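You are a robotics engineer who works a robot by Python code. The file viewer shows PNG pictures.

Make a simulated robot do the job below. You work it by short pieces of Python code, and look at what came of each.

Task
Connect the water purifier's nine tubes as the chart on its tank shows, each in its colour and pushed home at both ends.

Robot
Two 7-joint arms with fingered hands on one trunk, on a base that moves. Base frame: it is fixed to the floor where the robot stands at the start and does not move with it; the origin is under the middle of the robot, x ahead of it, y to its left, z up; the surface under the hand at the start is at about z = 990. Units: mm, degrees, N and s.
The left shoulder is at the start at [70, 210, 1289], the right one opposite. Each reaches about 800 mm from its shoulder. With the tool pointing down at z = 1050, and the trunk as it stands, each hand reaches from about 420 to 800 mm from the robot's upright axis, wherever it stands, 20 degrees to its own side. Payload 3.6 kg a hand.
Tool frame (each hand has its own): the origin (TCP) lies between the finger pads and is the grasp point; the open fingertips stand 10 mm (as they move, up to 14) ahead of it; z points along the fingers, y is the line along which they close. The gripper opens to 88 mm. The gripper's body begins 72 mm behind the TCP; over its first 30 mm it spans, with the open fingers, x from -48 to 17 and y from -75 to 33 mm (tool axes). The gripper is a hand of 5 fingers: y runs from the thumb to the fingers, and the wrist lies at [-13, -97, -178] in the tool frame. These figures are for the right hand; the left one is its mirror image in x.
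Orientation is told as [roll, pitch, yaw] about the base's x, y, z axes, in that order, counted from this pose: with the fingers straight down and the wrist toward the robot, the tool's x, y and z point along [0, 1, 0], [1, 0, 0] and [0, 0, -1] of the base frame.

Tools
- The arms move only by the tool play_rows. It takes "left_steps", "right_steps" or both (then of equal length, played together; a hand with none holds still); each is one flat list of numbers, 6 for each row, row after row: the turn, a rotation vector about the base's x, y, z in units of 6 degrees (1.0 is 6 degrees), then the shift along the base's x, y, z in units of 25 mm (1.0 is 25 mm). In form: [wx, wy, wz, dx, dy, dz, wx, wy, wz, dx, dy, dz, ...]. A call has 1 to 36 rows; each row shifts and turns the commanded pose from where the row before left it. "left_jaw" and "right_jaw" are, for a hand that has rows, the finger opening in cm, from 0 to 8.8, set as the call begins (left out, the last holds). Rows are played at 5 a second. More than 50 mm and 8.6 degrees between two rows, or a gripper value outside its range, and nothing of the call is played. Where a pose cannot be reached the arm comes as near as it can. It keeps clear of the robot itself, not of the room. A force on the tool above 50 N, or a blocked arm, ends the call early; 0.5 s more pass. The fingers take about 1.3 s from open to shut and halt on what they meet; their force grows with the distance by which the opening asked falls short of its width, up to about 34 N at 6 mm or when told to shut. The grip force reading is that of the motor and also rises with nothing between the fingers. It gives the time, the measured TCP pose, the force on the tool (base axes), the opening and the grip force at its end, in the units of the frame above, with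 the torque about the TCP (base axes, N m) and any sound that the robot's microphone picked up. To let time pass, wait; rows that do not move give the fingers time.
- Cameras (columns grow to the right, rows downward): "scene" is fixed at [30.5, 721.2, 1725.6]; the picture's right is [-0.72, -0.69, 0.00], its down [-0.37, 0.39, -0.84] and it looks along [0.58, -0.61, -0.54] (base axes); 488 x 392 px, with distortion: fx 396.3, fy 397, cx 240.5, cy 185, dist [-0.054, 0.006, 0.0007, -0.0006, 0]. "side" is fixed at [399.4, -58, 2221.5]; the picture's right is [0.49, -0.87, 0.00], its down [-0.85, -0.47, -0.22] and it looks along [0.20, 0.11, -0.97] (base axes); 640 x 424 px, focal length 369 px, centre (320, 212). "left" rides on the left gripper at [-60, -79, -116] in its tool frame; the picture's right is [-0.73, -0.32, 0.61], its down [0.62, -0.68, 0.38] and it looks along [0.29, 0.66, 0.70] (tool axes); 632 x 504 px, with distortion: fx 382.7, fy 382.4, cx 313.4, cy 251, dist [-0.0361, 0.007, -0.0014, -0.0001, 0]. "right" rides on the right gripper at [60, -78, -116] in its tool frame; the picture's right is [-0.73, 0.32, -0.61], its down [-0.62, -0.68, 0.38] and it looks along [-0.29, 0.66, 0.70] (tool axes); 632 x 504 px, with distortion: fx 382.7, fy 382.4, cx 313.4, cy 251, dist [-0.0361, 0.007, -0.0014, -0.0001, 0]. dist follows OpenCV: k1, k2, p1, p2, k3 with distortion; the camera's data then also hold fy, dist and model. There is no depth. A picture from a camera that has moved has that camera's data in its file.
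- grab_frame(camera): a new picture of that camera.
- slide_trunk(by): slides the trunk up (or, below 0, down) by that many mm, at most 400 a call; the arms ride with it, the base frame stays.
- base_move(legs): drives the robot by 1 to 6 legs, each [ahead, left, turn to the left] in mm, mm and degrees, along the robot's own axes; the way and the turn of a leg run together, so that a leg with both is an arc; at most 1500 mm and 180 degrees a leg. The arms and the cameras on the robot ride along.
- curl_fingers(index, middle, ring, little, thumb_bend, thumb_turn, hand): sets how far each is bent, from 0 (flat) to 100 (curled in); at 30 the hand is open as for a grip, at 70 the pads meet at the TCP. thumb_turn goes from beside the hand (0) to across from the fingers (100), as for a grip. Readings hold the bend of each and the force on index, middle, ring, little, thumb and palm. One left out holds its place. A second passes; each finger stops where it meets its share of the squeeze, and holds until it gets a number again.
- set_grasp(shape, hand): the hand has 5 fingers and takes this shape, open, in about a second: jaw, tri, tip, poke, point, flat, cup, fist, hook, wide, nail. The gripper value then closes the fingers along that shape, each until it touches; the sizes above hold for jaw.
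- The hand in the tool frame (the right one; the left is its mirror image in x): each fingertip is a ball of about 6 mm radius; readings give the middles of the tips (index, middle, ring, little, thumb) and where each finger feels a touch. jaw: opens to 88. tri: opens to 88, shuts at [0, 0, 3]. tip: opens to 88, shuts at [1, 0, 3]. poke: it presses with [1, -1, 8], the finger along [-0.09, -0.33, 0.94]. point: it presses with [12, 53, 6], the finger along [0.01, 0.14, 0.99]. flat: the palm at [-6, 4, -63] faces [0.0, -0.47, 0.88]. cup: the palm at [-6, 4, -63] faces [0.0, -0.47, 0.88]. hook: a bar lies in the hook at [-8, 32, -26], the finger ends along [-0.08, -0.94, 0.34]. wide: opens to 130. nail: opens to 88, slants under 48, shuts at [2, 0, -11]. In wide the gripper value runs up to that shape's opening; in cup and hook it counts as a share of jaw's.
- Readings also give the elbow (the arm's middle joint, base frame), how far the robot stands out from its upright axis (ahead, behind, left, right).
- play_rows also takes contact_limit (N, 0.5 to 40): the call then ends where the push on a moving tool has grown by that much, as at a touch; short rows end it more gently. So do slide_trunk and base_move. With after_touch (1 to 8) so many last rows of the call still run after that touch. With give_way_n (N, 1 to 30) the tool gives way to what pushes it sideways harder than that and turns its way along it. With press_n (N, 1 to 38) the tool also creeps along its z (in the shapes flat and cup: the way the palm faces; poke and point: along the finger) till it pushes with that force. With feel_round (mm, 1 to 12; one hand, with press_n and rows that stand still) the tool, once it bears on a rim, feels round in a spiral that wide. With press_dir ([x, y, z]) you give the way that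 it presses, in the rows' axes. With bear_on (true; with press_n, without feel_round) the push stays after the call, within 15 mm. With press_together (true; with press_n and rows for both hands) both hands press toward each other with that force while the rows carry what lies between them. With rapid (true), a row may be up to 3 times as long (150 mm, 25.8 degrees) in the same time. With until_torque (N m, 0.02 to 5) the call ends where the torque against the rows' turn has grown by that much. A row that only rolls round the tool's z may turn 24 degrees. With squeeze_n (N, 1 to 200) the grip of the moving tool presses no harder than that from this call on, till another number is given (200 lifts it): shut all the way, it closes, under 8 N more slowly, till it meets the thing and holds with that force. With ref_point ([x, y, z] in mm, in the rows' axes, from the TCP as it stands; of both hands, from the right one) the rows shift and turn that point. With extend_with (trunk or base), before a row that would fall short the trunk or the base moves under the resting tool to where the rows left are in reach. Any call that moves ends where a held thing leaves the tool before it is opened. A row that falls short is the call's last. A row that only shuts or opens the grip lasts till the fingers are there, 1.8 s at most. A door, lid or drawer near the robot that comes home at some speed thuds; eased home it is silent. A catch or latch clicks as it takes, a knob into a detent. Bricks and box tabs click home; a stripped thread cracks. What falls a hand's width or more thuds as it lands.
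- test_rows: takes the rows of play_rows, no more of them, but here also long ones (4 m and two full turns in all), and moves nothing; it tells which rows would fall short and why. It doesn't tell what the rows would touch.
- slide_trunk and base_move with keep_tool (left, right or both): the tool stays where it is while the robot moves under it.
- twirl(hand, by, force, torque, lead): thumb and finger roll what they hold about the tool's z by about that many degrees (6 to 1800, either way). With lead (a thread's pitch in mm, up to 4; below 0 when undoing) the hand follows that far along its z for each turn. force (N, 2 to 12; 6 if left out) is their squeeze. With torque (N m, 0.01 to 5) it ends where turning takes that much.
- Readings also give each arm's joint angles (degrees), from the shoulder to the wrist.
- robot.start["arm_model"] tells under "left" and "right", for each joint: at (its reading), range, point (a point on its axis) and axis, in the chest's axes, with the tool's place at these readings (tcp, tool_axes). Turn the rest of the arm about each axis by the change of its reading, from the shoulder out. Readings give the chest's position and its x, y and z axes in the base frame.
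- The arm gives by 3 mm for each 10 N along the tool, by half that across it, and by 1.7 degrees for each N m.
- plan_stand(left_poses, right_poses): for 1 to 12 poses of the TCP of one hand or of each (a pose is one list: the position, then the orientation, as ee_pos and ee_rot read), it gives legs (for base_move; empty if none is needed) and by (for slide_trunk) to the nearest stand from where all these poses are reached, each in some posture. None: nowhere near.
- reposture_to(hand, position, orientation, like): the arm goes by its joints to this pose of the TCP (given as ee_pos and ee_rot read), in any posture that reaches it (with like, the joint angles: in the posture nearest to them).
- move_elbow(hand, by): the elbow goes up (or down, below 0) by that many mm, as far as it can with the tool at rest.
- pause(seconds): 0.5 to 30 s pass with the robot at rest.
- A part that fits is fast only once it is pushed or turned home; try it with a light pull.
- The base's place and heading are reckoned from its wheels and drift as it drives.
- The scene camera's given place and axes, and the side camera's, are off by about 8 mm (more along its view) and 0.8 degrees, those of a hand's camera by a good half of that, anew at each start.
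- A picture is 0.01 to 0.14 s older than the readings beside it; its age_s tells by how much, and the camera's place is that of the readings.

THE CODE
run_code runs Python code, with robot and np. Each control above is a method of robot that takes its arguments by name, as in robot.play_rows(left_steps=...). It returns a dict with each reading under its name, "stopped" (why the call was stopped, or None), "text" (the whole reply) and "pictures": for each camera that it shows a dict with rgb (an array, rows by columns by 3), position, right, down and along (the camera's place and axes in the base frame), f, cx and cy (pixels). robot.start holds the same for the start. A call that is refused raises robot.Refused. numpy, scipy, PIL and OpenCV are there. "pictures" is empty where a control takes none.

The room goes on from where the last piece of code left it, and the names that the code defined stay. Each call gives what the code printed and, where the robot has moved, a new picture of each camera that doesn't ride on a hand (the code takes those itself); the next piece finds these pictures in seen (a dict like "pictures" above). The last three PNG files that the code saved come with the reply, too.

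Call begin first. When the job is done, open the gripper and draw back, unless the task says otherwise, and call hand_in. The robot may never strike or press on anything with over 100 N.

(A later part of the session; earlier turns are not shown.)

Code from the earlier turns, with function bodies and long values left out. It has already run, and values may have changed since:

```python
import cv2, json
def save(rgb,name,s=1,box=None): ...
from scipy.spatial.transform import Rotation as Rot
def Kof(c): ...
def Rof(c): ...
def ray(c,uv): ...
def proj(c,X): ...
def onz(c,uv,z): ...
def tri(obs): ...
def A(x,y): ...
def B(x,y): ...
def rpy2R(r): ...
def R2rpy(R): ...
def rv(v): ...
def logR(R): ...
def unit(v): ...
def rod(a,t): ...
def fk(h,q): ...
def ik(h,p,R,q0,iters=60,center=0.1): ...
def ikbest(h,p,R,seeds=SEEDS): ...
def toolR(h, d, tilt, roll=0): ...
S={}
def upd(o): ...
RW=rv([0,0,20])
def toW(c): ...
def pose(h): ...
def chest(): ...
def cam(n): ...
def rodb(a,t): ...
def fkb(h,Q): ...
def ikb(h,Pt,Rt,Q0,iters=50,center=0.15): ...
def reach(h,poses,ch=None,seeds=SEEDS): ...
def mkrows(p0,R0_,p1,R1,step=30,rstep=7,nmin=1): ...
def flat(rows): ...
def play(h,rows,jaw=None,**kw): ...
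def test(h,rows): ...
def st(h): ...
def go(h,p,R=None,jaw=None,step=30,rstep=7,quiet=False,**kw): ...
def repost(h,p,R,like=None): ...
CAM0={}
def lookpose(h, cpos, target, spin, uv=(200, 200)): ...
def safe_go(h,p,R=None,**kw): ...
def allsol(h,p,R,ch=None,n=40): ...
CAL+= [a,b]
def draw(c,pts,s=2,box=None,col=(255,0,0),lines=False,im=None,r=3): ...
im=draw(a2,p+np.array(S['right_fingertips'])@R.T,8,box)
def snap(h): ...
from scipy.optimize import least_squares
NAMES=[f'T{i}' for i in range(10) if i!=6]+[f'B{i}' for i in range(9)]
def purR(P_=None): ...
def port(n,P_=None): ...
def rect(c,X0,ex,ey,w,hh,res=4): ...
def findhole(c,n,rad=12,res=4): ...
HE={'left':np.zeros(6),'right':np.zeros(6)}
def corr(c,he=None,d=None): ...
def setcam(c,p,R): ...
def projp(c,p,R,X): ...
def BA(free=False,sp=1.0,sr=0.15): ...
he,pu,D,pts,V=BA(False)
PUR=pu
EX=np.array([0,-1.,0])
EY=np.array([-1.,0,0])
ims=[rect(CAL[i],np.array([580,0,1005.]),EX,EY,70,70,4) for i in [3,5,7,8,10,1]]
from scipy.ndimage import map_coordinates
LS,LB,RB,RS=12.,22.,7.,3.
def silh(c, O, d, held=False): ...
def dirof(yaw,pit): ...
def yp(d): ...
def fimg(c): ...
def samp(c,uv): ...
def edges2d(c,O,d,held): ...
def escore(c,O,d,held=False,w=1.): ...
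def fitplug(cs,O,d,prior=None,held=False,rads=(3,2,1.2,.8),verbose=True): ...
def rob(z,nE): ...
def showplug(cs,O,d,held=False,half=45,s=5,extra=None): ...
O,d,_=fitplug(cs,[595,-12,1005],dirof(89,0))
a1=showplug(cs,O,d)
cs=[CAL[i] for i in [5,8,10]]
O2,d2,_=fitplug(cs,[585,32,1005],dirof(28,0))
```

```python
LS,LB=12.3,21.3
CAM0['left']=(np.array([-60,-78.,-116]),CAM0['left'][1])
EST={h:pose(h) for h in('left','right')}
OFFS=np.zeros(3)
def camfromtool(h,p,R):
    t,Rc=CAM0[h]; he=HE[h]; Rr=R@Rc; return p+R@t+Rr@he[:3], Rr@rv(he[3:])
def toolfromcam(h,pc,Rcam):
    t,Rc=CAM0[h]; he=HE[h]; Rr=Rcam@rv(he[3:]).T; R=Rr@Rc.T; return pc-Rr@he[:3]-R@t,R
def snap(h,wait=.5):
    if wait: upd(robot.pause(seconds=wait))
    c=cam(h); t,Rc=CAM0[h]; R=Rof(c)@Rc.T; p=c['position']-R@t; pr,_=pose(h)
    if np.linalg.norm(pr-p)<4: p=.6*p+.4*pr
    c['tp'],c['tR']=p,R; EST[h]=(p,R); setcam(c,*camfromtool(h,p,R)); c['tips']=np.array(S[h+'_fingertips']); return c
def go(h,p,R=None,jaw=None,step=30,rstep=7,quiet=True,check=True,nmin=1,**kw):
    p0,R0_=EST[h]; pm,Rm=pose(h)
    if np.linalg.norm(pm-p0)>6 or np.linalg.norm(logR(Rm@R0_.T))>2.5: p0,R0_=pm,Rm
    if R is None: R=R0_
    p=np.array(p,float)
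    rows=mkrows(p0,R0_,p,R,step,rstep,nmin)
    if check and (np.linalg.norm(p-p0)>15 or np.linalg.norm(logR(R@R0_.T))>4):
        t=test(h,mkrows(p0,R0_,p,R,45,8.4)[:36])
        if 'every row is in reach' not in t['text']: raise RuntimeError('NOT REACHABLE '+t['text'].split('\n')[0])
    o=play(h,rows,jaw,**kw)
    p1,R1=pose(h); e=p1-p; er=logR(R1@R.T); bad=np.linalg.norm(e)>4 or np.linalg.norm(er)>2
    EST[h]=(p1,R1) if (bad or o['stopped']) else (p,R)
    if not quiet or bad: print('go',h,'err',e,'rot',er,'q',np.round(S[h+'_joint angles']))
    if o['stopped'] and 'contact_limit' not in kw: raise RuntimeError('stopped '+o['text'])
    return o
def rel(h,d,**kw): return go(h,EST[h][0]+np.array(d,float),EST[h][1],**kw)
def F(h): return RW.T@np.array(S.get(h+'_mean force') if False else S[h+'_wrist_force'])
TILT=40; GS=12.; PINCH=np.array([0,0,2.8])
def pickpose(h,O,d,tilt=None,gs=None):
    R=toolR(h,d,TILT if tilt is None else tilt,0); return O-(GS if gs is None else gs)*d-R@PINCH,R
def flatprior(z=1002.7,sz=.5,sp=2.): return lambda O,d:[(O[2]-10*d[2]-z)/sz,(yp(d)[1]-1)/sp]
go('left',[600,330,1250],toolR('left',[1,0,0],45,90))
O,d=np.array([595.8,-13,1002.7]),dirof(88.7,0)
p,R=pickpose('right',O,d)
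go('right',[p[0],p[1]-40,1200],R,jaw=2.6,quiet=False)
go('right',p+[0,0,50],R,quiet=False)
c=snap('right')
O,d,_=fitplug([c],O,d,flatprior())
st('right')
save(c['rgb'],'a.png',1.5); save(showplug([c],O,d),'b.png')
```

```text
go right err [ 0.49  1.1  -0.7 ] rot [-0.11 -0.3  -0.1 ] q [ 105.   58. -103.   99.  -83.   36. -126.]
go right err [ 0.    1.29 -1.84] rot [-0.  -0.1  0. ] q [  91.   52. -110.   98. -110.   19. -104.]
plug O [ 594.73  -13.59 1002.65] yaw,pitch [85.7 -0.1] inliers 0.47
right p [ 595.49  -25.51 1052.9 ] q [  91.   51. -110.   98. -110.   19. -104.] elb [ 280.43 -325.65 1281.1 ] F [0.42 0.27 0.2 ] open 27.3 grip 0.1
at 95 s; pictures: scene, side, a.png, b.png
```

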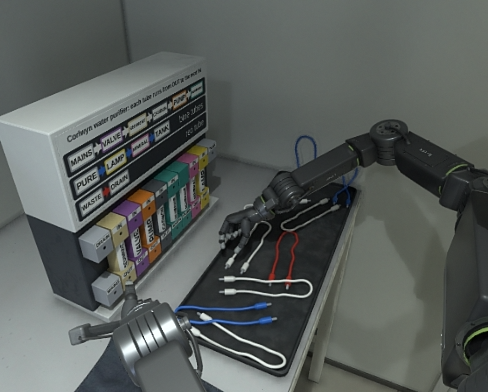

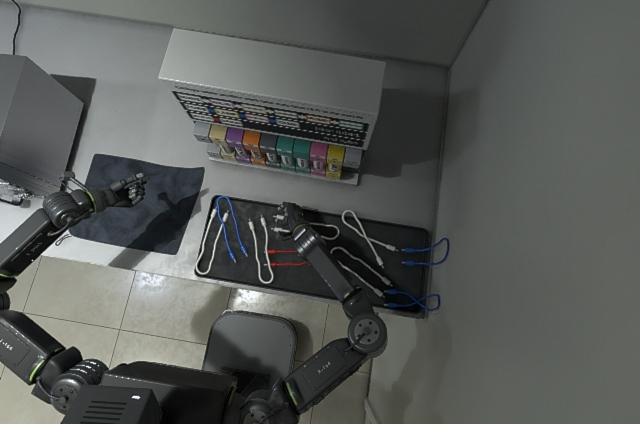

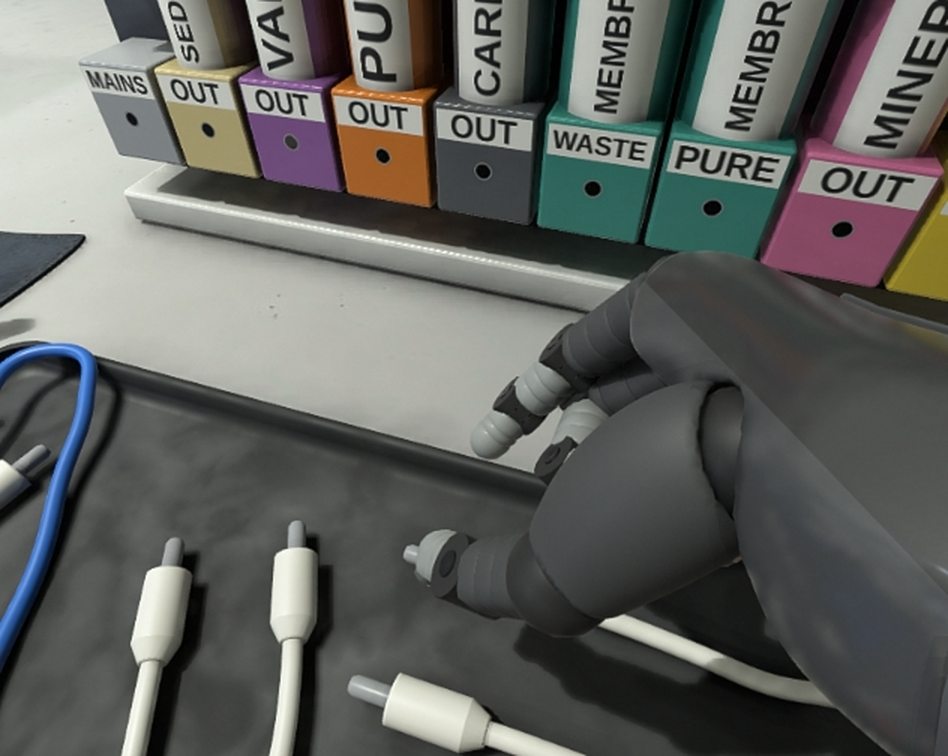

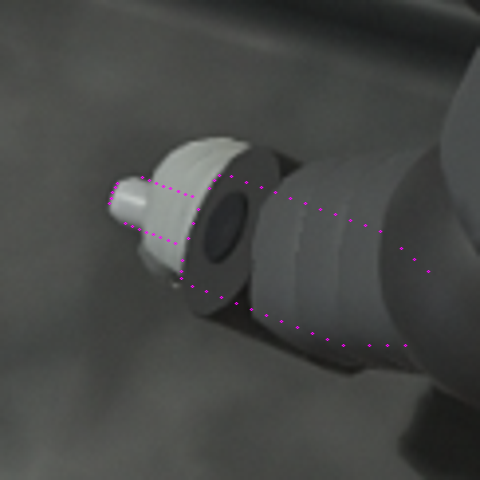

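```python
O,d=np.array([595.8,-13,1002.7]),dirof(88.7,0)
p,R=pickpose('right',O,d)
go('right',p+[0,0,18]-d*22,R,step=15)
c=snap('right')
O,d,_=fitplug([c],O,d,flatprior())
print(c['tp']-(p+[0,0,18]-d*22),S['right_fingertips'])
a1=showplug([c],O,d)
p,R=pickpose('right',O,d)
go('right',p+[0,0,12],R,step=10)
go('right',p+[0,0,3],R,step=3,contact_limit=3)
c=snap('right')
print(c['tp']-p, S['right_mean force'])
save(c['rgb'],'a.png',1.5); save(np.hstack([a1,showplug([c],O,d)]),'b.png')
```

```text
plug O [ 595.32  -14.58 1002.88] yaw,pitch [89.8  3.1] inliers 0.93
[0.87 0.39 1.34] [[-0.3, 19.2, 3.8], [-6.6, -3.1, -39.4], [-21.3, -6.3, -47.2], [-31.4, -6.4, -51.7], [-0.4, -20.1, 1.6]]
[-0.8  -0.06  4.01] [-0.36, 0.12, 0.26]
at 100 s; pictures: scene, side, a.png, b.png
```

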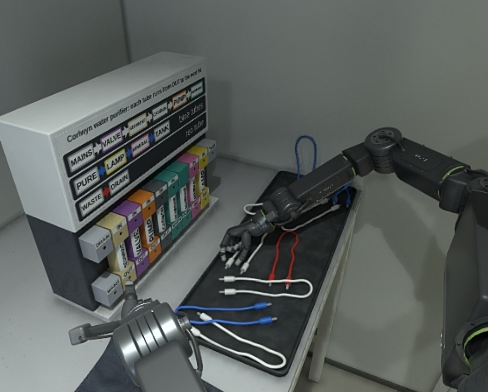

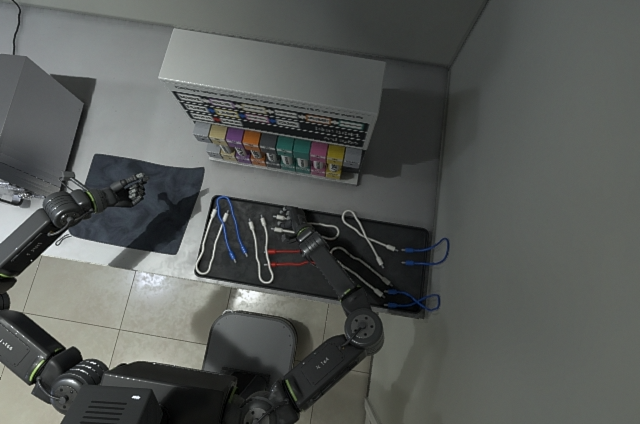

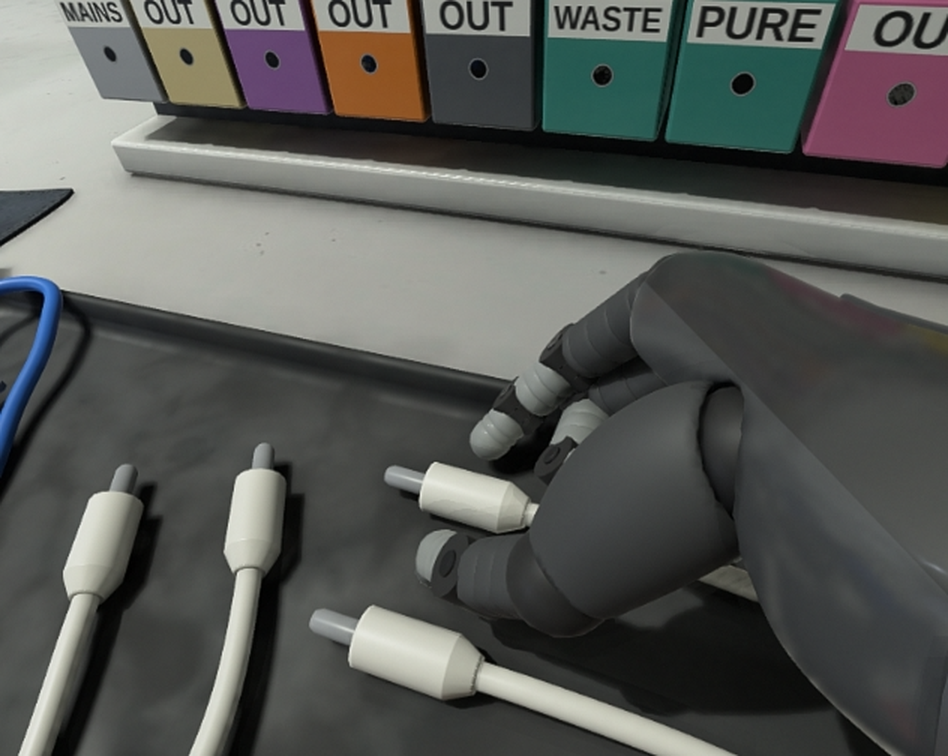

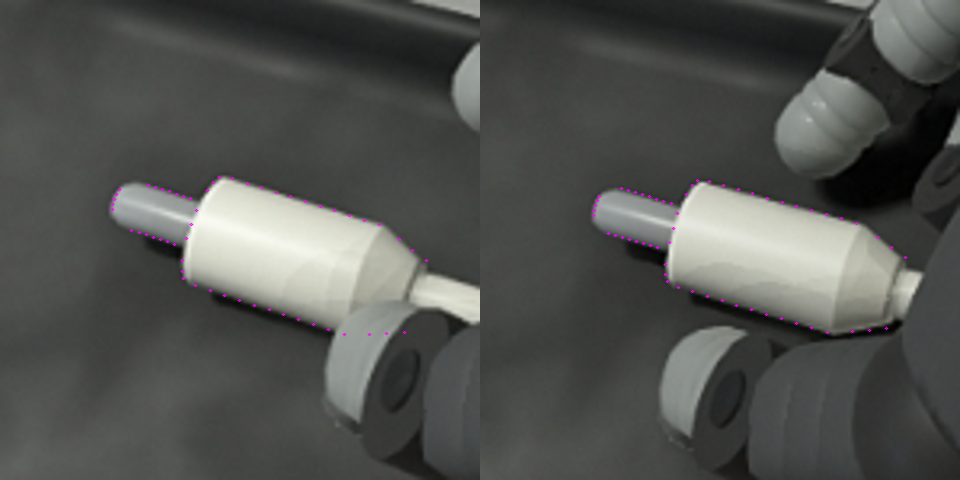

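```python
O,d,_=fitplug([c],O,d,flatprior())
p,R=pickpose('right',O,d)
o=go('right',p+[0,0,0.5],R,step=1,contact_limit=2.5)
print(o['text'][:100]); c=snap('right'); print(c['tp']-p,S['right_mean force'],S['right_finger forces'])
o=go('right',p+[0,0,-1],R,step=.7,contact_limit=2.)
c=snap('right'); print(c['tp']-p,S['right_mean force'],S['right_finger forces'])
save(showplug([c],O,d),'b.png')
```

```text
plug O [ 595.12  -14.62 1002.95] yaw,pitch [90.3  3.7] inliers 0.95
time: 101.5
left_ee_pos: [449.0, 517.2, 1247.4]
left_ee_rot: [22.2, 89.6, 177.4]
left_wrist_force: [
[-0.04  0.53  0.19] [-0.13, -0.03, 0.17] [0.0, 0.0, 0.0, 0.1, 0.0, 0.0]
[ 0.21 -0.16  0.87] [0.42, -0.11, 2.45] [1.4, 0.0, 0.0, 0.1, 1.5, 0.0]
at 103 s; pictures: scene, side, b.png
```

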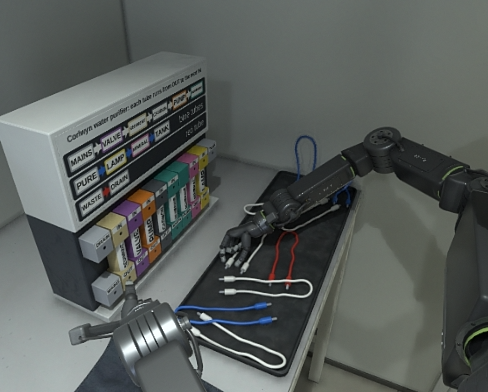

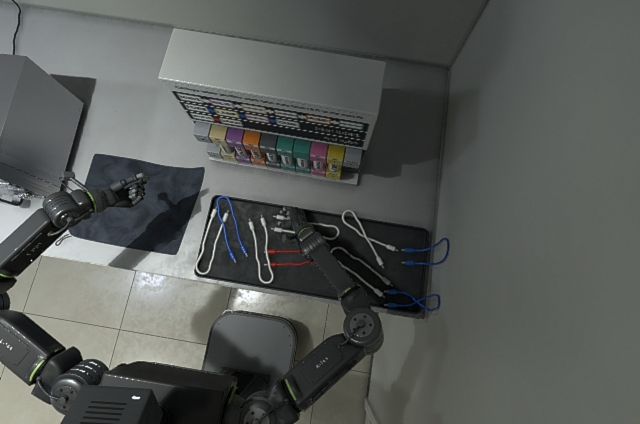

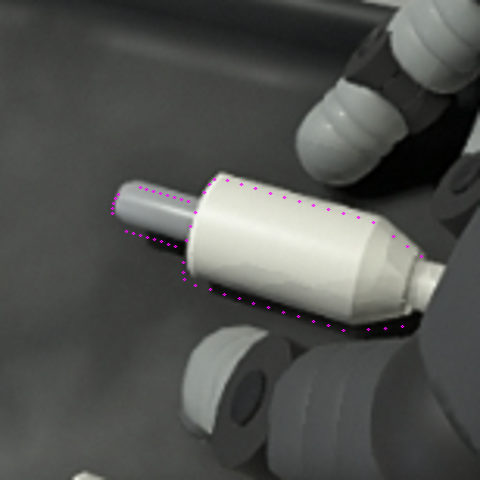

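```python
h='right'
rel(h,[0,0,.6])
def hold(h,n=5,jaw=None,**kw): return play(h,[[0]*6]*n,jaw,**kw)
o=hold(h,6,jaw=0,squeeze_n=12)
def fing(h): print('open',S[h+'_opening'],'grip',S[h+'_grasp_force'],'ff',S[h+'_finger forces'],'tips',S[h+'_fingertips'][0],S[h+'_fingertips'][4],'F',RW.T@np.array(S[h+'_wrist_force']))
fing(h); c1=snap(h)
rel(h,[0,0,25],step=8)
fing(h); c2=snap(h)
print(o['text'])
save(np.hstack([showplug([c1],O,d),showplug([c2],O+[0,0,25],d)]),'b.png')
```

```text
open 9.5 grip 12.4 ff [9.5, 0.0, 0.0, 0.0, 9.8, 0.0] tips [-0.3, 10.6, 3.2] [1.1, -11.4, 2.0] F [0.63 1.15 1.8 ]
open 7.4 grip 5.5 ff [4.9, 0.0, 0.0, 0.0, 4.9, 0.0] tips [0.1, 10.1, 3.8] [0.5, -10.9, 3.0] F [-0.25  0.2   0.3 ]
time: 105.7
left_ee_pos: [448.8, 517.4, 1247.5]
left_ee_rot: [22.9, 89.7, 178.1]
left_wrist_force: [-0.1, 1.1, 0.2]
left_mean force: [-0.06, -0.05, -0.11]
left_moment: [0.0, 0.0, -0.03]
left_opening: 13.6
left_grasp_force: 0.1
left_shape: tip
left_bend: [64.0, 93.0, 95.0, 96.0, 64.0, 100.0]
left_finger forces: [0.1, 0.1, 0.1, 0.0, 0.1, 0.0]
left_fingertips: [[0.6, 12.5, 2.4], [6.6, -1.6, -40.1], [20.7, -6.4, -47.3], [31.8, -6.7, -52.4], [-0.1, -13.8, 2.2]]
left_joint angles: [106.1, 68.0, -99.5, 103.5, -71.6, 42.1, -14.2]
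left_elbow: [-7.2, 628.5, 1323.3]
right_ee_pos: [568.9, 177.4, 1005.7]
right_ee_rot: [43.5, 0.0, 20.3]
right_wrist_force: [0.2, 1.3, 1.8]
right_mean force: [-0.14, -0.7, 2.53]
right_moment: [0.03, 0.02, -0.01]
right_opening: 9.5
right_grasp_force: 12.4
right_shape: tip
right_bend: [66.0, 99.0, 100.0, 100.0, 66.0, 100.0]
right_finger forces: [9.5, 0.0, 0.0, 0.0, 9.8, 0.0]
right_fingertips: [[-0.3, 10.6, 3.2], [-6.8, -2.7, -47.1], [-21.1, -6.5, -52.7], [-30.9, -6.2, -56.7], [1.1, -11.4, 2.0]]
right_touch: [[0.3, 7.5, 3.8], -, -, -, [0.4, -6.5, 3.4]]
right_joint angles: [86.1, 48.9, -114.6, 91.0, -97.3, 7.8, -118.2]
right_elbow: [379.8, -197.1, 1261.0]
right joints allow a turn about the tool's z of: [0.0, 0.0]
trunk travel left (down, up): [-825.0, 115.0]
robot x, y, heading: [-33.0, 100.6, 19.7]
stands out: [632.0, 267.0, 552.0, 499.0]
chest position: [-34.0, 103.3, 1288.7]
chest axes: [[0.9404, 0.3402, -0.0025], [-0.3402, 0.9404, -0.0005], [0.0022, 0.0013, 1.0]]
at 108 s; pictures: scene, side, b.png
```

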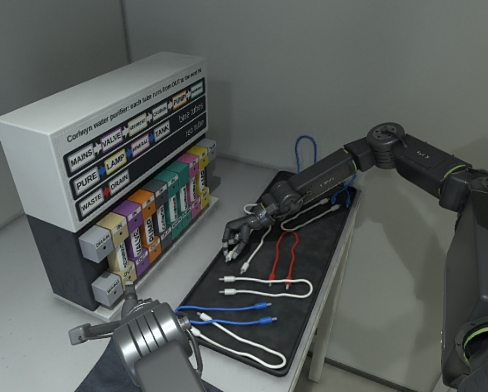

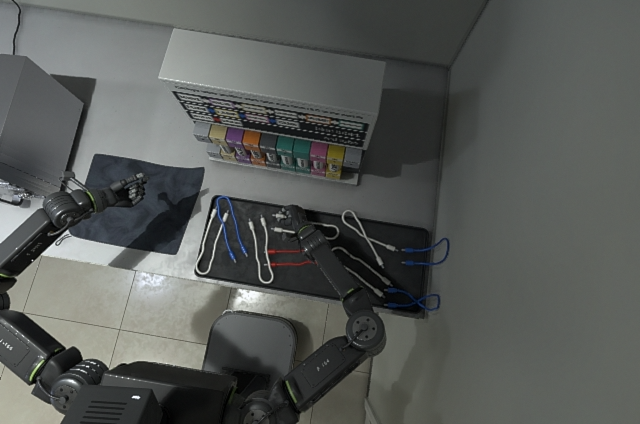

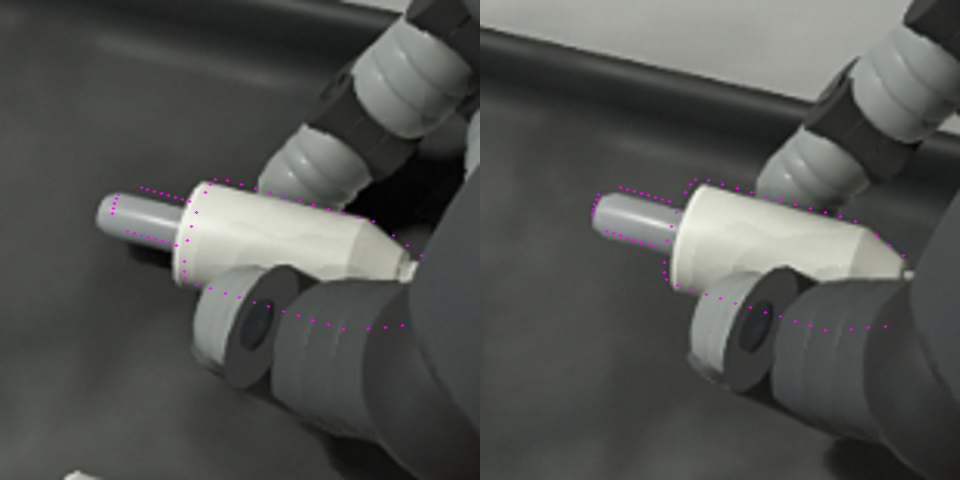

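```python
HELD={}
def inhand(h,c,cs=(),show=True,init=None):
    p,R=c['tp'],c['tR']; s=1 if h=='right' else -1
    if init is None: init=HELD.get(h)
    if init is None:
        t=np.radians(TILT); dt=np.array([s*np.cos(t),0,np.sin(t)]); init=(PINCH+GS*dt,dt)
    ym=(c['tips'][0][1]+c['tips'][4][1])/2
    def prior(O,d):
        Ot=R.T@(O-p); dt=R.T@d; g=Ot-GS*dt
        return [(g[1]-0)/.5,np.degrees(dt[1])/2.]
    best=None
    for dth in (0,-10,10):
        Ry=rv([0,dth,0]); Ot=PINCH+Ry@(init[0]-PINCH); dt=Ry@init[1]
        r=fitplug([c]+list(cs),p+R@Ot,R@dt,prior,held=True,verbose=False)
        if best is None or r[2]>best[2]+.02: best=r
    O,d,inl=best; Ot=R.T@(O-p); dt=R.T@d; HELD[h]=(Ot,dt)
    v=Ot-PINCH; gs=v@dt; e=v-gs*dt
    print('in hand: O',Ot,'tilt %.1f side %.1f'%(np.degrees(np.arctan2(dt[2],s*dt[0])),np.degrees(np.arcsin(dt[1]))),'grip s %.1f'%gs,'off',e,'inl %.2f'%inl)
    return showplug([c]+list(cs),O,d,True)
ims=[inhand(h,c1),inhand(h,c2)]
for i in range(2):
    hold(h,3); fing(h)
o=hold(h,6,jaw=0,squeeze_n=20); fing(h); c3=snap(h); fing(h); ims.append(inhand(h,c3))
o=hold(h,6,jaw=0,squeeze_n=200); fing(h); c4=snap(h); fing(h); ims.append(inhand(h,c4))
print(S.get('right_touch'))
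save(np.hstack(ims),'b.png')
```

```text
in hand: O [ 8.39 -0.57 11.99] tilt 39.4 side -3.3 grip s 12.3 off [-1.12  0.14  1.37] inl 0.87
in hand: O [ 8.46 -0.6  12.09] tilt 36.5 side -3.0 grip s 12.3 off [-1.45  0.05  1.97] inl 0.85
open 7.4 grip 5.6 ff [4.8, 0.0, 0.1, 0.1, 4.9, 0.0] tips [0.1, 10.1, 3.8] [0.5, -10.9, 3.0] F [ 0.41 -0.04 -0.4 ]
open 7.4 grip 5.7 ff [4.8, 0.1, 0.0, 0.0, 4.9, 0.2] tips [0.1, 10.1, 3.8] [0.5, -10.9, 3.0] F [-0.59  0.43 -1.4 ]
open 7.5 grip 9.1 ff [8.8, 0.0, 0.0, 0.1, 9.1, 0.1] tips [0.6, 10.1, 3.1] [-0.4, -11.2, 2.7] F [-0.69  0.15 -0.4 ]
open 7.5 grip 9.0 ff [8.8, 0.0, 0.0, 0.0, 9.2, 0.0] tips [0.6, 10.1, 3.1] [-0.4, -11.2, 2.7] F [0.13 0.06 0.6 ]
in hand: O [ 8.13 -0.57 12.4 ] tilt 36.3 side -2.9 grip s 12.2 off [-1.73  0.06  2.37] inl 0.85
open 6.8 grip 15.1 ff [14.5, 0.0, 0.0, 0.1, 14.6, 0.1] tips [1.4, 8.9, 3.2] [1.2, -11.2, 2.3] F [-0.34  0.23  0.5 ]
open 6.8 grip 15.4 ff [14.5, 0.1, 0.0, 0.1, 14.6, 0.1] tips [1.4, 8.9, 3.2] [1.2, -11.2, 2.3] F [0.18 0.79 0.7 ]
in hand: O [ 8.46 -0.59 12.12] tilt 35.7 side -3.2 grip s 12.3 off [-1.53  0.1   2.14] inl 0.83
[[-0.2, 6.7, 3.2], None, None, None, [0.2, -7.5, 3.3]]
at 113 s; pictures: scene, side, b.png
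```

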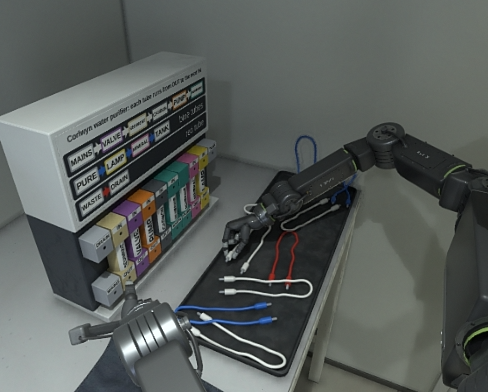

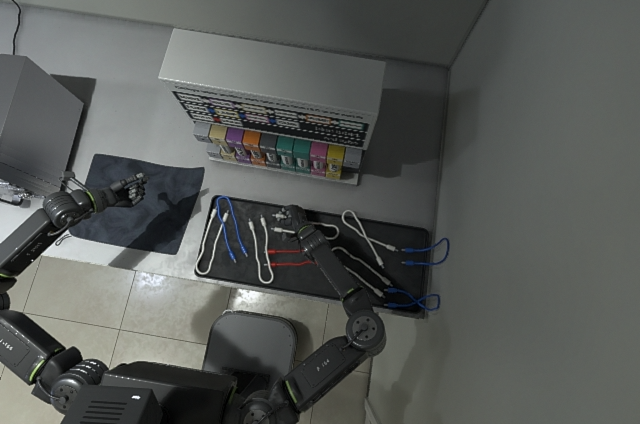

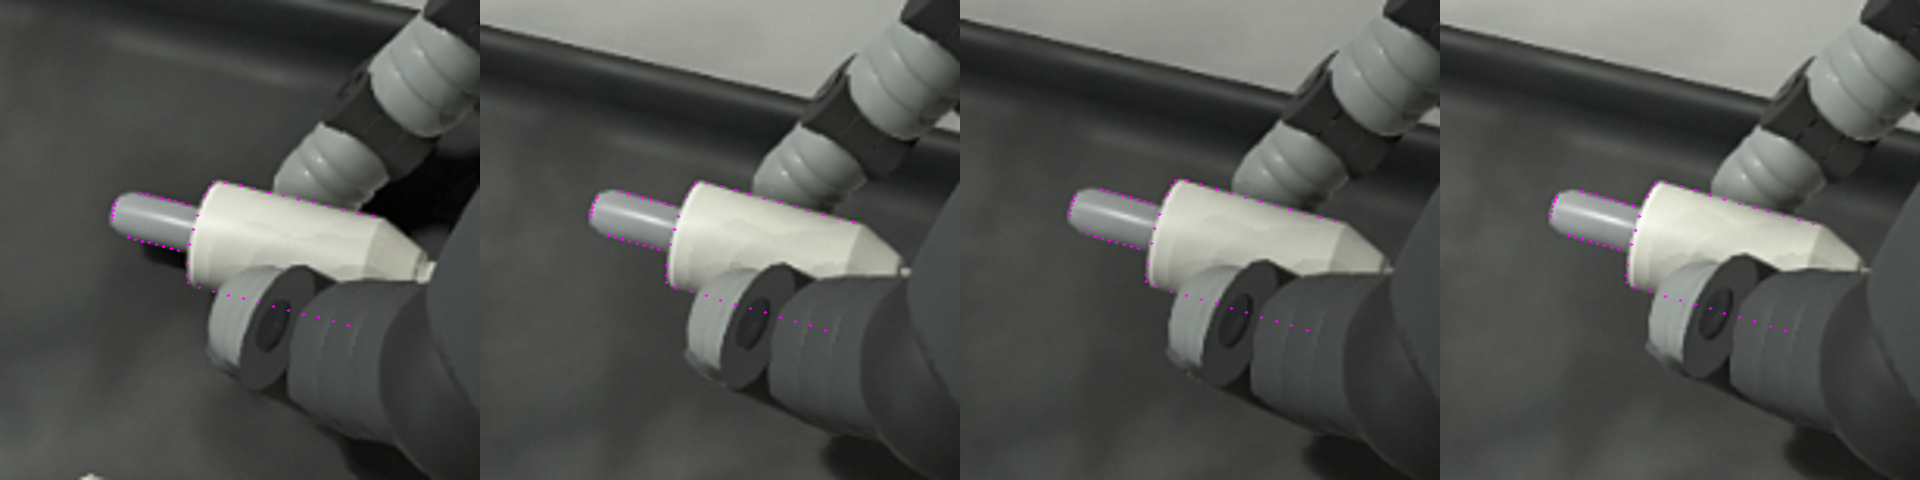

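```python
rel(h,[0,-20,120],step=20); fing(h)
s1=cam('scene')
DP=purR()[:,0]
def inspose(h,n,gap,roll):
    # pose that puts the held plug on the port's axis with its stem tip gap mm before the face
    Ot,dt=HELD[h]; s=1 if h=='right' else -1
    R=toolR(h,DP,np.degrees(np.arctan2(dt[2],s*dt[0])),roll); a=R@dt; ax=np.cross(a,DP); R=Rot.from_rotvec(ax).as_matrix()@R
    return port(n)-DP*(gap+LS)-R@Ot,R
go(h,[620,-30,1170],toolR(h,dirof(45,0),40,35),step=20,rstep=5,quiet=False)
s2=cam('scene')
go(h,[660,0,1150],toolR(h,DP,40,70),step=20,rstep=5,quiet=False)
s3=cam('scene'); fing(h)
c=snap(h); im=inhand(h,c)
bx=(130,120,380,380)
save(np.hstack([draw(s,None,2.5,bx) for s in(s1,s2,s3)]),'a.png'); save(im,'b.png')
```

```text
open 6.8 grip 15.1 ff [14.1, 0.1, 0.0, 0.0, 14.2, 0.0] tips [1.4, 8.9, 3.2] [1.2, -11.2, 2.3] F [-0.2  -0.25  0.4 ]
STOPPED: stopped in row 12 (right hand): the held thing left the tool; the commanded pose is now the measured one
SOUND heard thud
go right err [-4.21  0.62 -2.7 ] rot [-0.78 -3.08  4.3 ] q [ 111.   45. -113.   94.  -86.   48.  -67.]
Traceback (most recent call last):
  File "code27", line 10, in <module>
    go(h,[620,-30,1170],toolR(h,dirof(45,0),40,35),step=20,rstep=5,quiet=False)
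    ~~^^^^^^^^^^^^^^^^^^^^^^^^^^^^^^^^^^^^^^^^^^^^^^^^^^^^^^^^^^^^^^^^^^^^^^^^^
  File "code22", line 28, in go
    if o['stopped'] and 'contact_limit' not in kw: raise RuntimeError('stopped '+o['text'])
                                                   ^^^^^^^^^^^^^^^^^^^^^^^^^^^^^^^^^^^^^^^^
RuntimeError: stopped time: 118.5
left_ee_pos: [448.8, 517.1, 1247.3]
left_ee_rot: [20.9, 89.5, 176.0]
left_wrist_force: [0.1, 0.6, -0.4]
left_moment: [-0.02, 0.02, 0.01]
left_opening: 13.6
left_grasp_force: 0.1
left_shape: tip
left_bend: [64.0, 93.0, 95.0, 96.0, 64.0, 100.0]
left_finger forces: [0.0, 0.0, 0.0, 0.0, 0.0, 0.0]
left_fingertips: [[0.6, 12.5, 2.4], [6.6, -1.6, -40.1], [20.7, -6.4, -47.3], [31.8, -6.7, -52.4], [-0.1, -13.8, 2.2]]
left_joint angles: [106.2, 68.0, -99.4, 103.6, -71.6, 42.3, -14.1]
left_elbow: [-7.2, 627.9, 1323.7]
right_ee_pos: [588.7, 183.0, 1167.3]
right_ee_rot: [41.8, 32.2, -19.7]
right_wrist_force: [-0.7, 0.3, -0.2]
right_moment: [-0.01, 0.04, 0.01]
right_opening: 0.0
right_grasp_force: 17.4
right_shape: tip
right_bend: [67.0, 93.0, 95.0, 96.0, 70.0, 100.0]
right_finger forces: [0.0, 0.0, 0.0, 0.1, 0.0, 0.0]
right_fingertips: [[0.9, 5.1, 3.8], [-8.1, -2.9, -38.9], [-20.3, -6.4, -46.2], [-31.4, -7.4, -51.5], [-0.7, -5.2, 2.9]]
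right_joint angles: [111.3, 45.1, -113.4, 93.7, -86.3, 48.0, -66.7]
right_elbow: [377.3, -182.5, 1360.1]
right joints allow a turn about the tool's z of: [60.0, -50.0]
trunk travel left (down, up): [-825.0, 115.0]
robot x, y, heading: [-33.0, 100.6, 19.7]
stands out: [644.0, 267.0, 552.0, 484.0]
chest position: [-34.7, 103.6, 1287.6]
chest axes: [[0.9404, 0.3401, -0.0029], [-0.3401, 0.9404, -0.0001], [0.0027, 0.0011, 1.0]]
heard: thud
stopped in row 12 (right hand): the held thing left the tool; the commanded pose is now the measured one
at 119 s; pictures: scene, side
```

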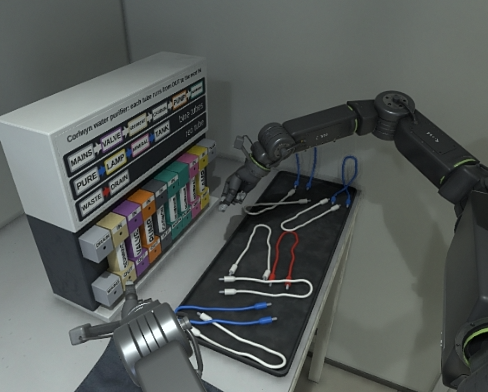

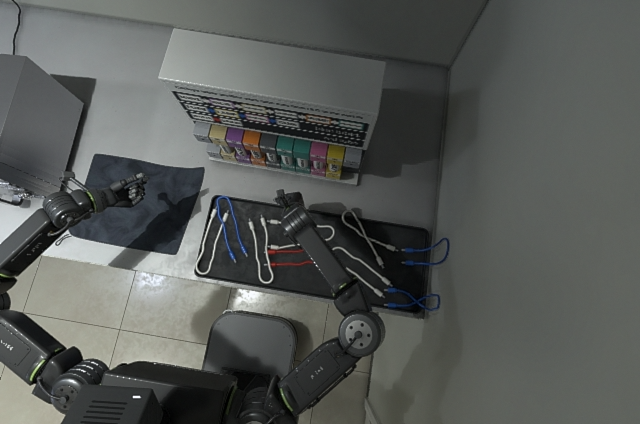

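```python
bx=(170,150,330,310)
save(np.hstack([draw(s1,None,5,bx),draw(toW(seen['scene']),None,5,bx)]),'a.png')
o=hold(h,5,jaw=2.6)
c=snap(h); save(c['rgb'],'b.png',1.5)
```

```text
at 122 s; pictures: scene, side, a.png, b.png
```

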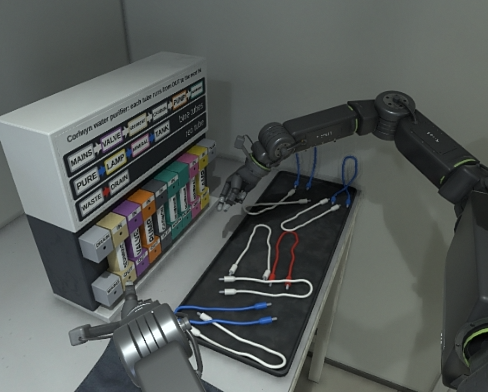

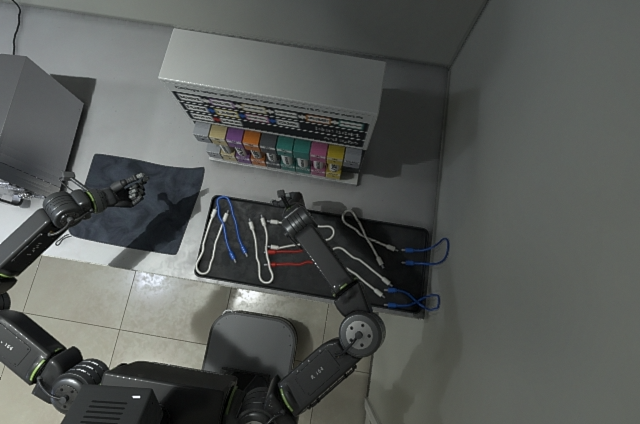

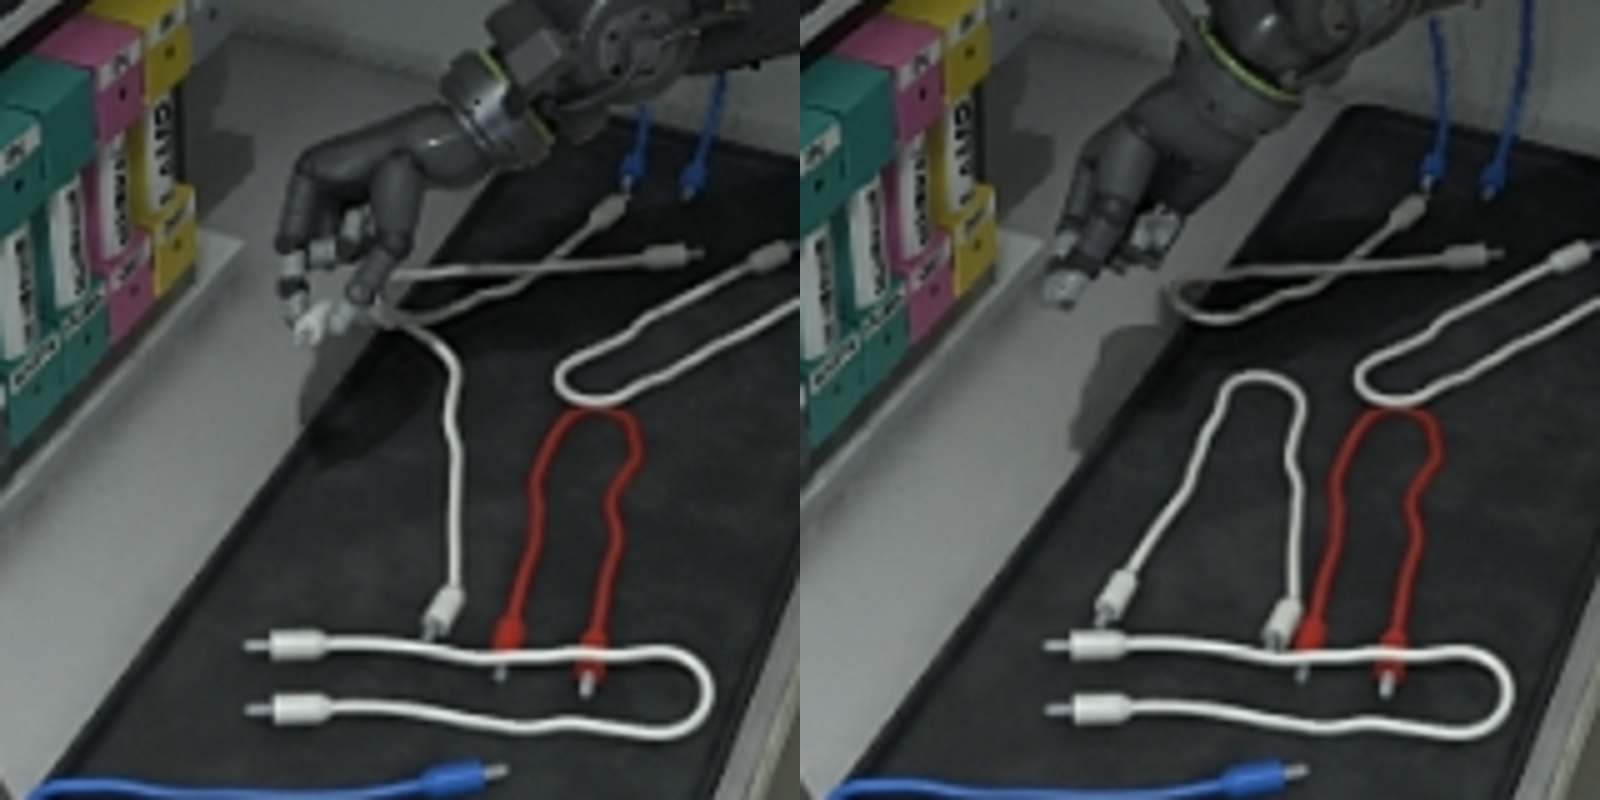

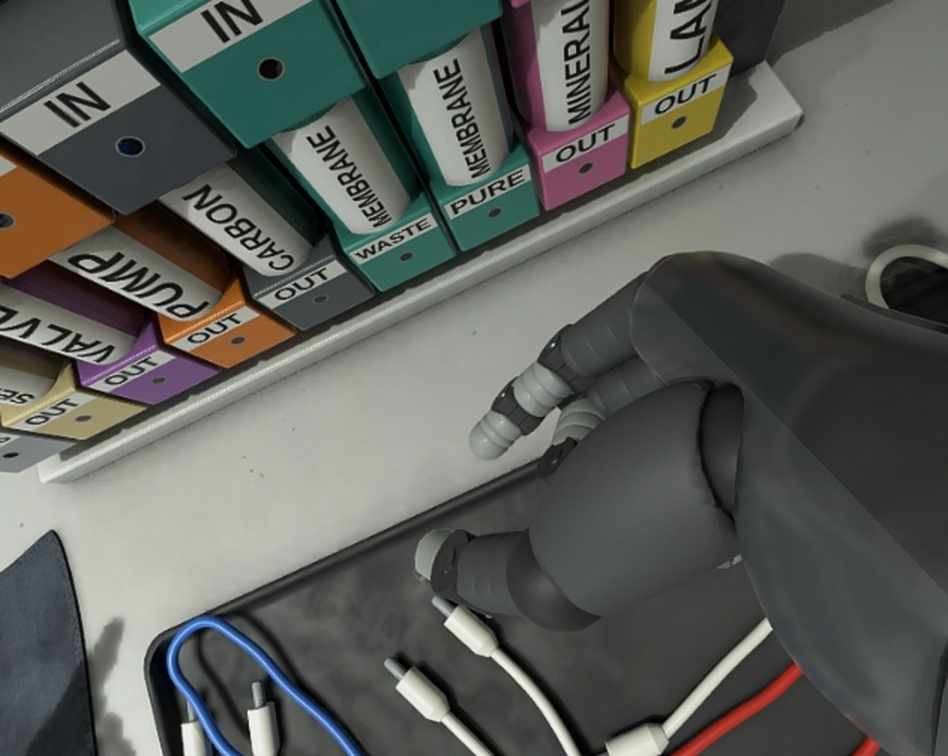

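```python
def tipsover(c,box=(255,270,365,400),s=7,rad=6):
    im=draw(c,None,s,box)
    for t in c['tips'][[0,1,4]]:
        X=c['tp']+c['tR']@t; v=unit(X-c['position']); a=unit(np.cross(v,[0,0.1,1])); b=np.cross(v,a)
        im=draw(c,[X+rad*(np.cos(k)*a+np.sin(k)*b) for k in np.linspace(0,6.3,40)],s,box,(255,0,0),True,im)
    return im
save(np.hstack([tipsover(x,s=5.5) for x in (c,c2,c4)]),'a.png')
```

```text
at 122 s; pictures: a.png
```

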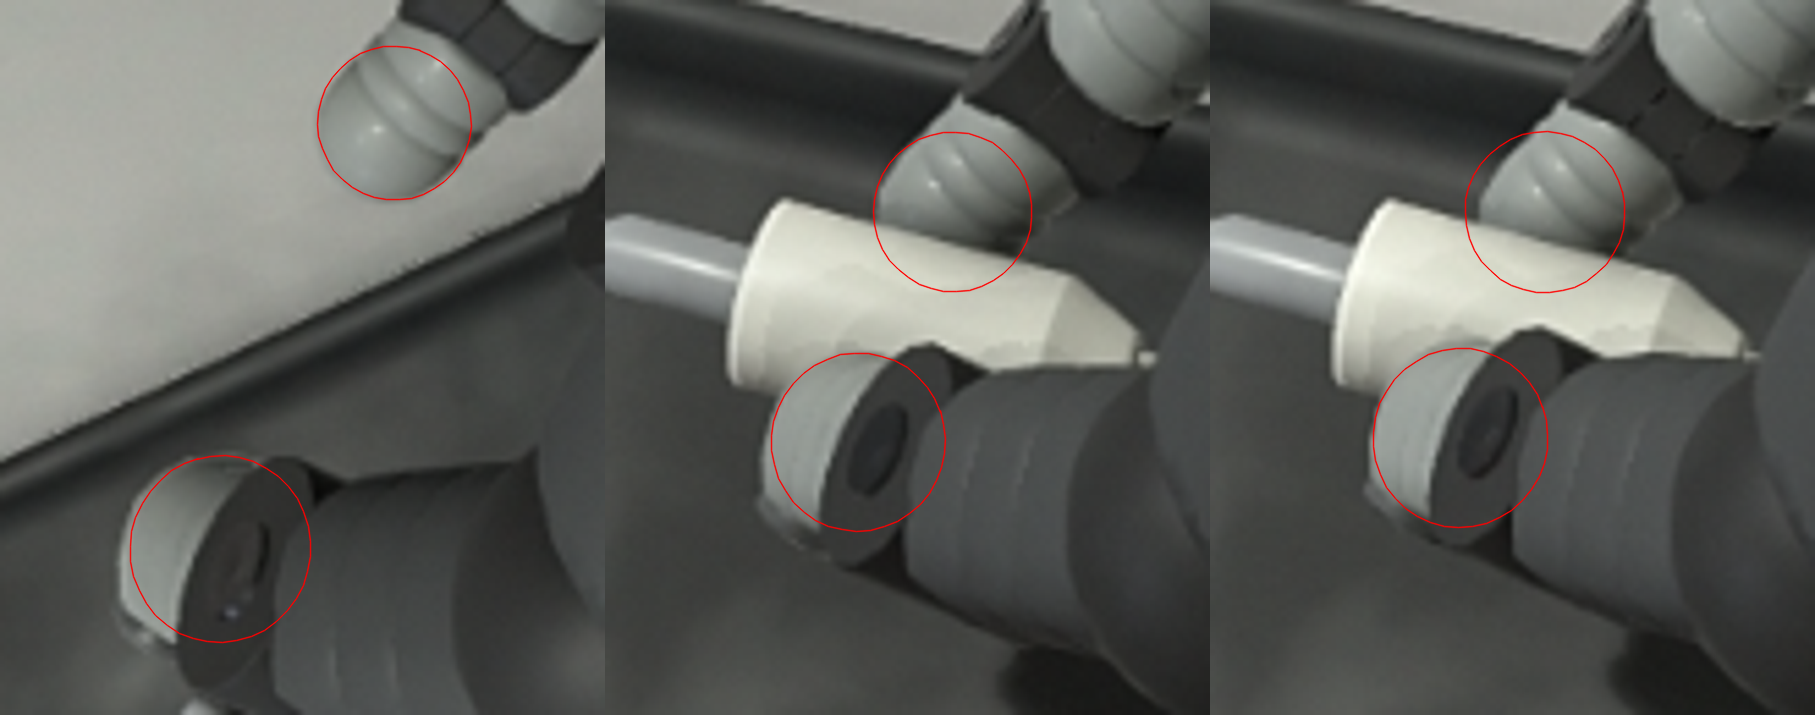

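```python
def topview(c,u0,v0,w=150,hh=110,res=3,z=1002.7,grid=50):
    im=rect(c,np.array([u0,v0,z]),EX,EY,w,hh,res).copy()
    for v in range(int(np.ceil((v0-w)/grid)*grid),int(v0+w)+1,grid):
        x=int((v0+w-v)*res); cv2.line(im,(x,0),(x,8),(255,255,0),1); cv2.putText(im,str(v),(x-14,22),0,.45,(255,255,0),1)
        for u in range(int(np.ceil((u0-hh)/grid)*grid),int(u0+hh)+1,grid): cv2.drawMarker(im,(x,int((u0+hh-u)*res)),(0,255,255),cv2.MARKER_CROSS,7,1)
    for u in range(int(np.ceil((u0-hh)/grid)*grid),int(u0+hh)+1,grid):
        y=int((u0+hh-u)*res); cv2.putText(im,str(u),(2,y+4),0,.45,(255,255,0),1)
    return im
def searchplug(c,O,d,rad=6,ang=15,prior=None,more=()):
    y0,p0=yp(d); best=[]
    for dy in np.arange(-ang,ang+1,7.5):
        dd=dirof(y0+dy,p0); X,N=silh(c,O,dd)
        g=np.arange(-rad,rad+.1,1.5); off=np.array([[a,b,0] for a in g for b in g])
        A_=proj(c,(X[None]+off[:,None]+N*.8).reshape(-1,3)); B_=proj(c,(X[None]+off[:,None]-N*.8).reshape(-1,3))
        s=np.sqrt(np.linalg.norm(samp(c,A_)-samp(c,B_),axis=-1)).reshape(len(off),-1).mean(1); i=s.argmax(); best.append((s[i],O+off[i],dd))
    best.sort(key=lambda t:-t[0])
    return fitplug([c]+list(more),best[0][1],best[0][2],prior or flatprior(),rads=(2,1.2,.8))
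p,R=pickpose(h,np.array([595,0,1002.7]),dirof(88,0))
go(h,p+[0,-50,80],R)
c=snap(h)
save(topview(c,570,20,120,90,4),'a.png')
for cp in ([590,230,1090],[590,230,1120]):
    ps_=[lookpose('left',cp,[595,-10,1040],s,(250,220)) for s in range(-90,181,30)]
    s_,Q,E=reach('left',ps_)
    for i in range(len(ps_)): print(-90+30*i,round(s_[i]),np.round(Q[i]),np.round(ps_[i][0]),np.round(E[i,5]))
```

```text
-90 25 [ 81.  20. -95.  52. -17.  56.  39.] [ 634.   84. 1082.] [ 620.  264. 1176.]
-60 1 [  78.    1. -101.   11.   -7.   80.   60.] [ 639.   89. 1060.] [ 654.  270. 1151.]
-30 -33 [ 72.   0. -66.  10. -39.  80.  88.] [ 633.   94. 1037.] [ 645.  279. 1116.]
0 -47 [  75.    9. -111.   26.   10.   71.  109.] [ 615.   97. 1021.] [ 630.  290. 1085.]
30 -31 [ 64.   2. -60.   9. -38.  80. 140.] [ 592.   98. 1015.] [ 619.  293. 1043.]
60 8 [  68.   11. -109.   29.   15.   73.  160.] [ 569.   96. 1022.] [ 600.  296. 1020.]
90 20 [ 45.  20. -52.  57. 136. -61.  31.] [ 552.   92. 1038.] [ 558.  294. 1025.]
120 31 [  41.   26.  -51.   74.  -50.   50. -109.] [ 547.   87. 1061.] [ 523.  288. 1050.]
150 46 [ 52.  35. -69.  85. -39.  35. -77.] [ 553.   82. 1084.] [ 507.  280. 1089.]
180 48 [ 59.  36. -73.  88. -44.  33. -37.] [ 571.   79. 1100.] [ 512.  271. 1131.]
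-90 27 [  86.   19. -100.   54.  -20.   54.   45.] [ 634.   86. 1096.] [ 621.  254. 1209.]
-60 9 [  84.    7. -106.   26.   -9.   72.   65.] [ 639.   94. 1073.] [ 655.  263. 1185.]
-30 -22 [  78.    0. -105.    9.   -6.   80.   90.] [ 632.  101. 1052.] [ 654.  277. 1151.]
0 -33 [  76.   10. -102.   26.   -6.   72.  116.] [ 615.  106. 1036.] [ 640.  292. 1114.]
30 -8 [  71.    5. -102.   14.   -2.   80.  141.] [ 592.  107. 1030.] [ 633.  300. 1076.]
60 12 [ 56.  17. -59.  43. 136. -69.   3.] [ 569.  105. 1036.] [ 600.  304. 1058.]
90 26 [ 50.  26. -60.  65. 135. -55.  39.] [ 552.   99. 1053.] [ 557.  301. 1063.]
120 35 [  46.   31.  -57.   80.  -54.   46. -100.] [ 547.   91. 1075.] [ 523.  293. 1087.]
150 52 [ 67.  38. -86.  89. -31.  29. -76.] [ 553.   84. 1097.] [ 507.  280. 1125.]
180 50 [ 68.  37. -81.  91. -50.  31. -26.] [ 571.   79. 1113.] [ 512.  266. 1165.]
at 125 s; pictures: scene, side, a.png
```

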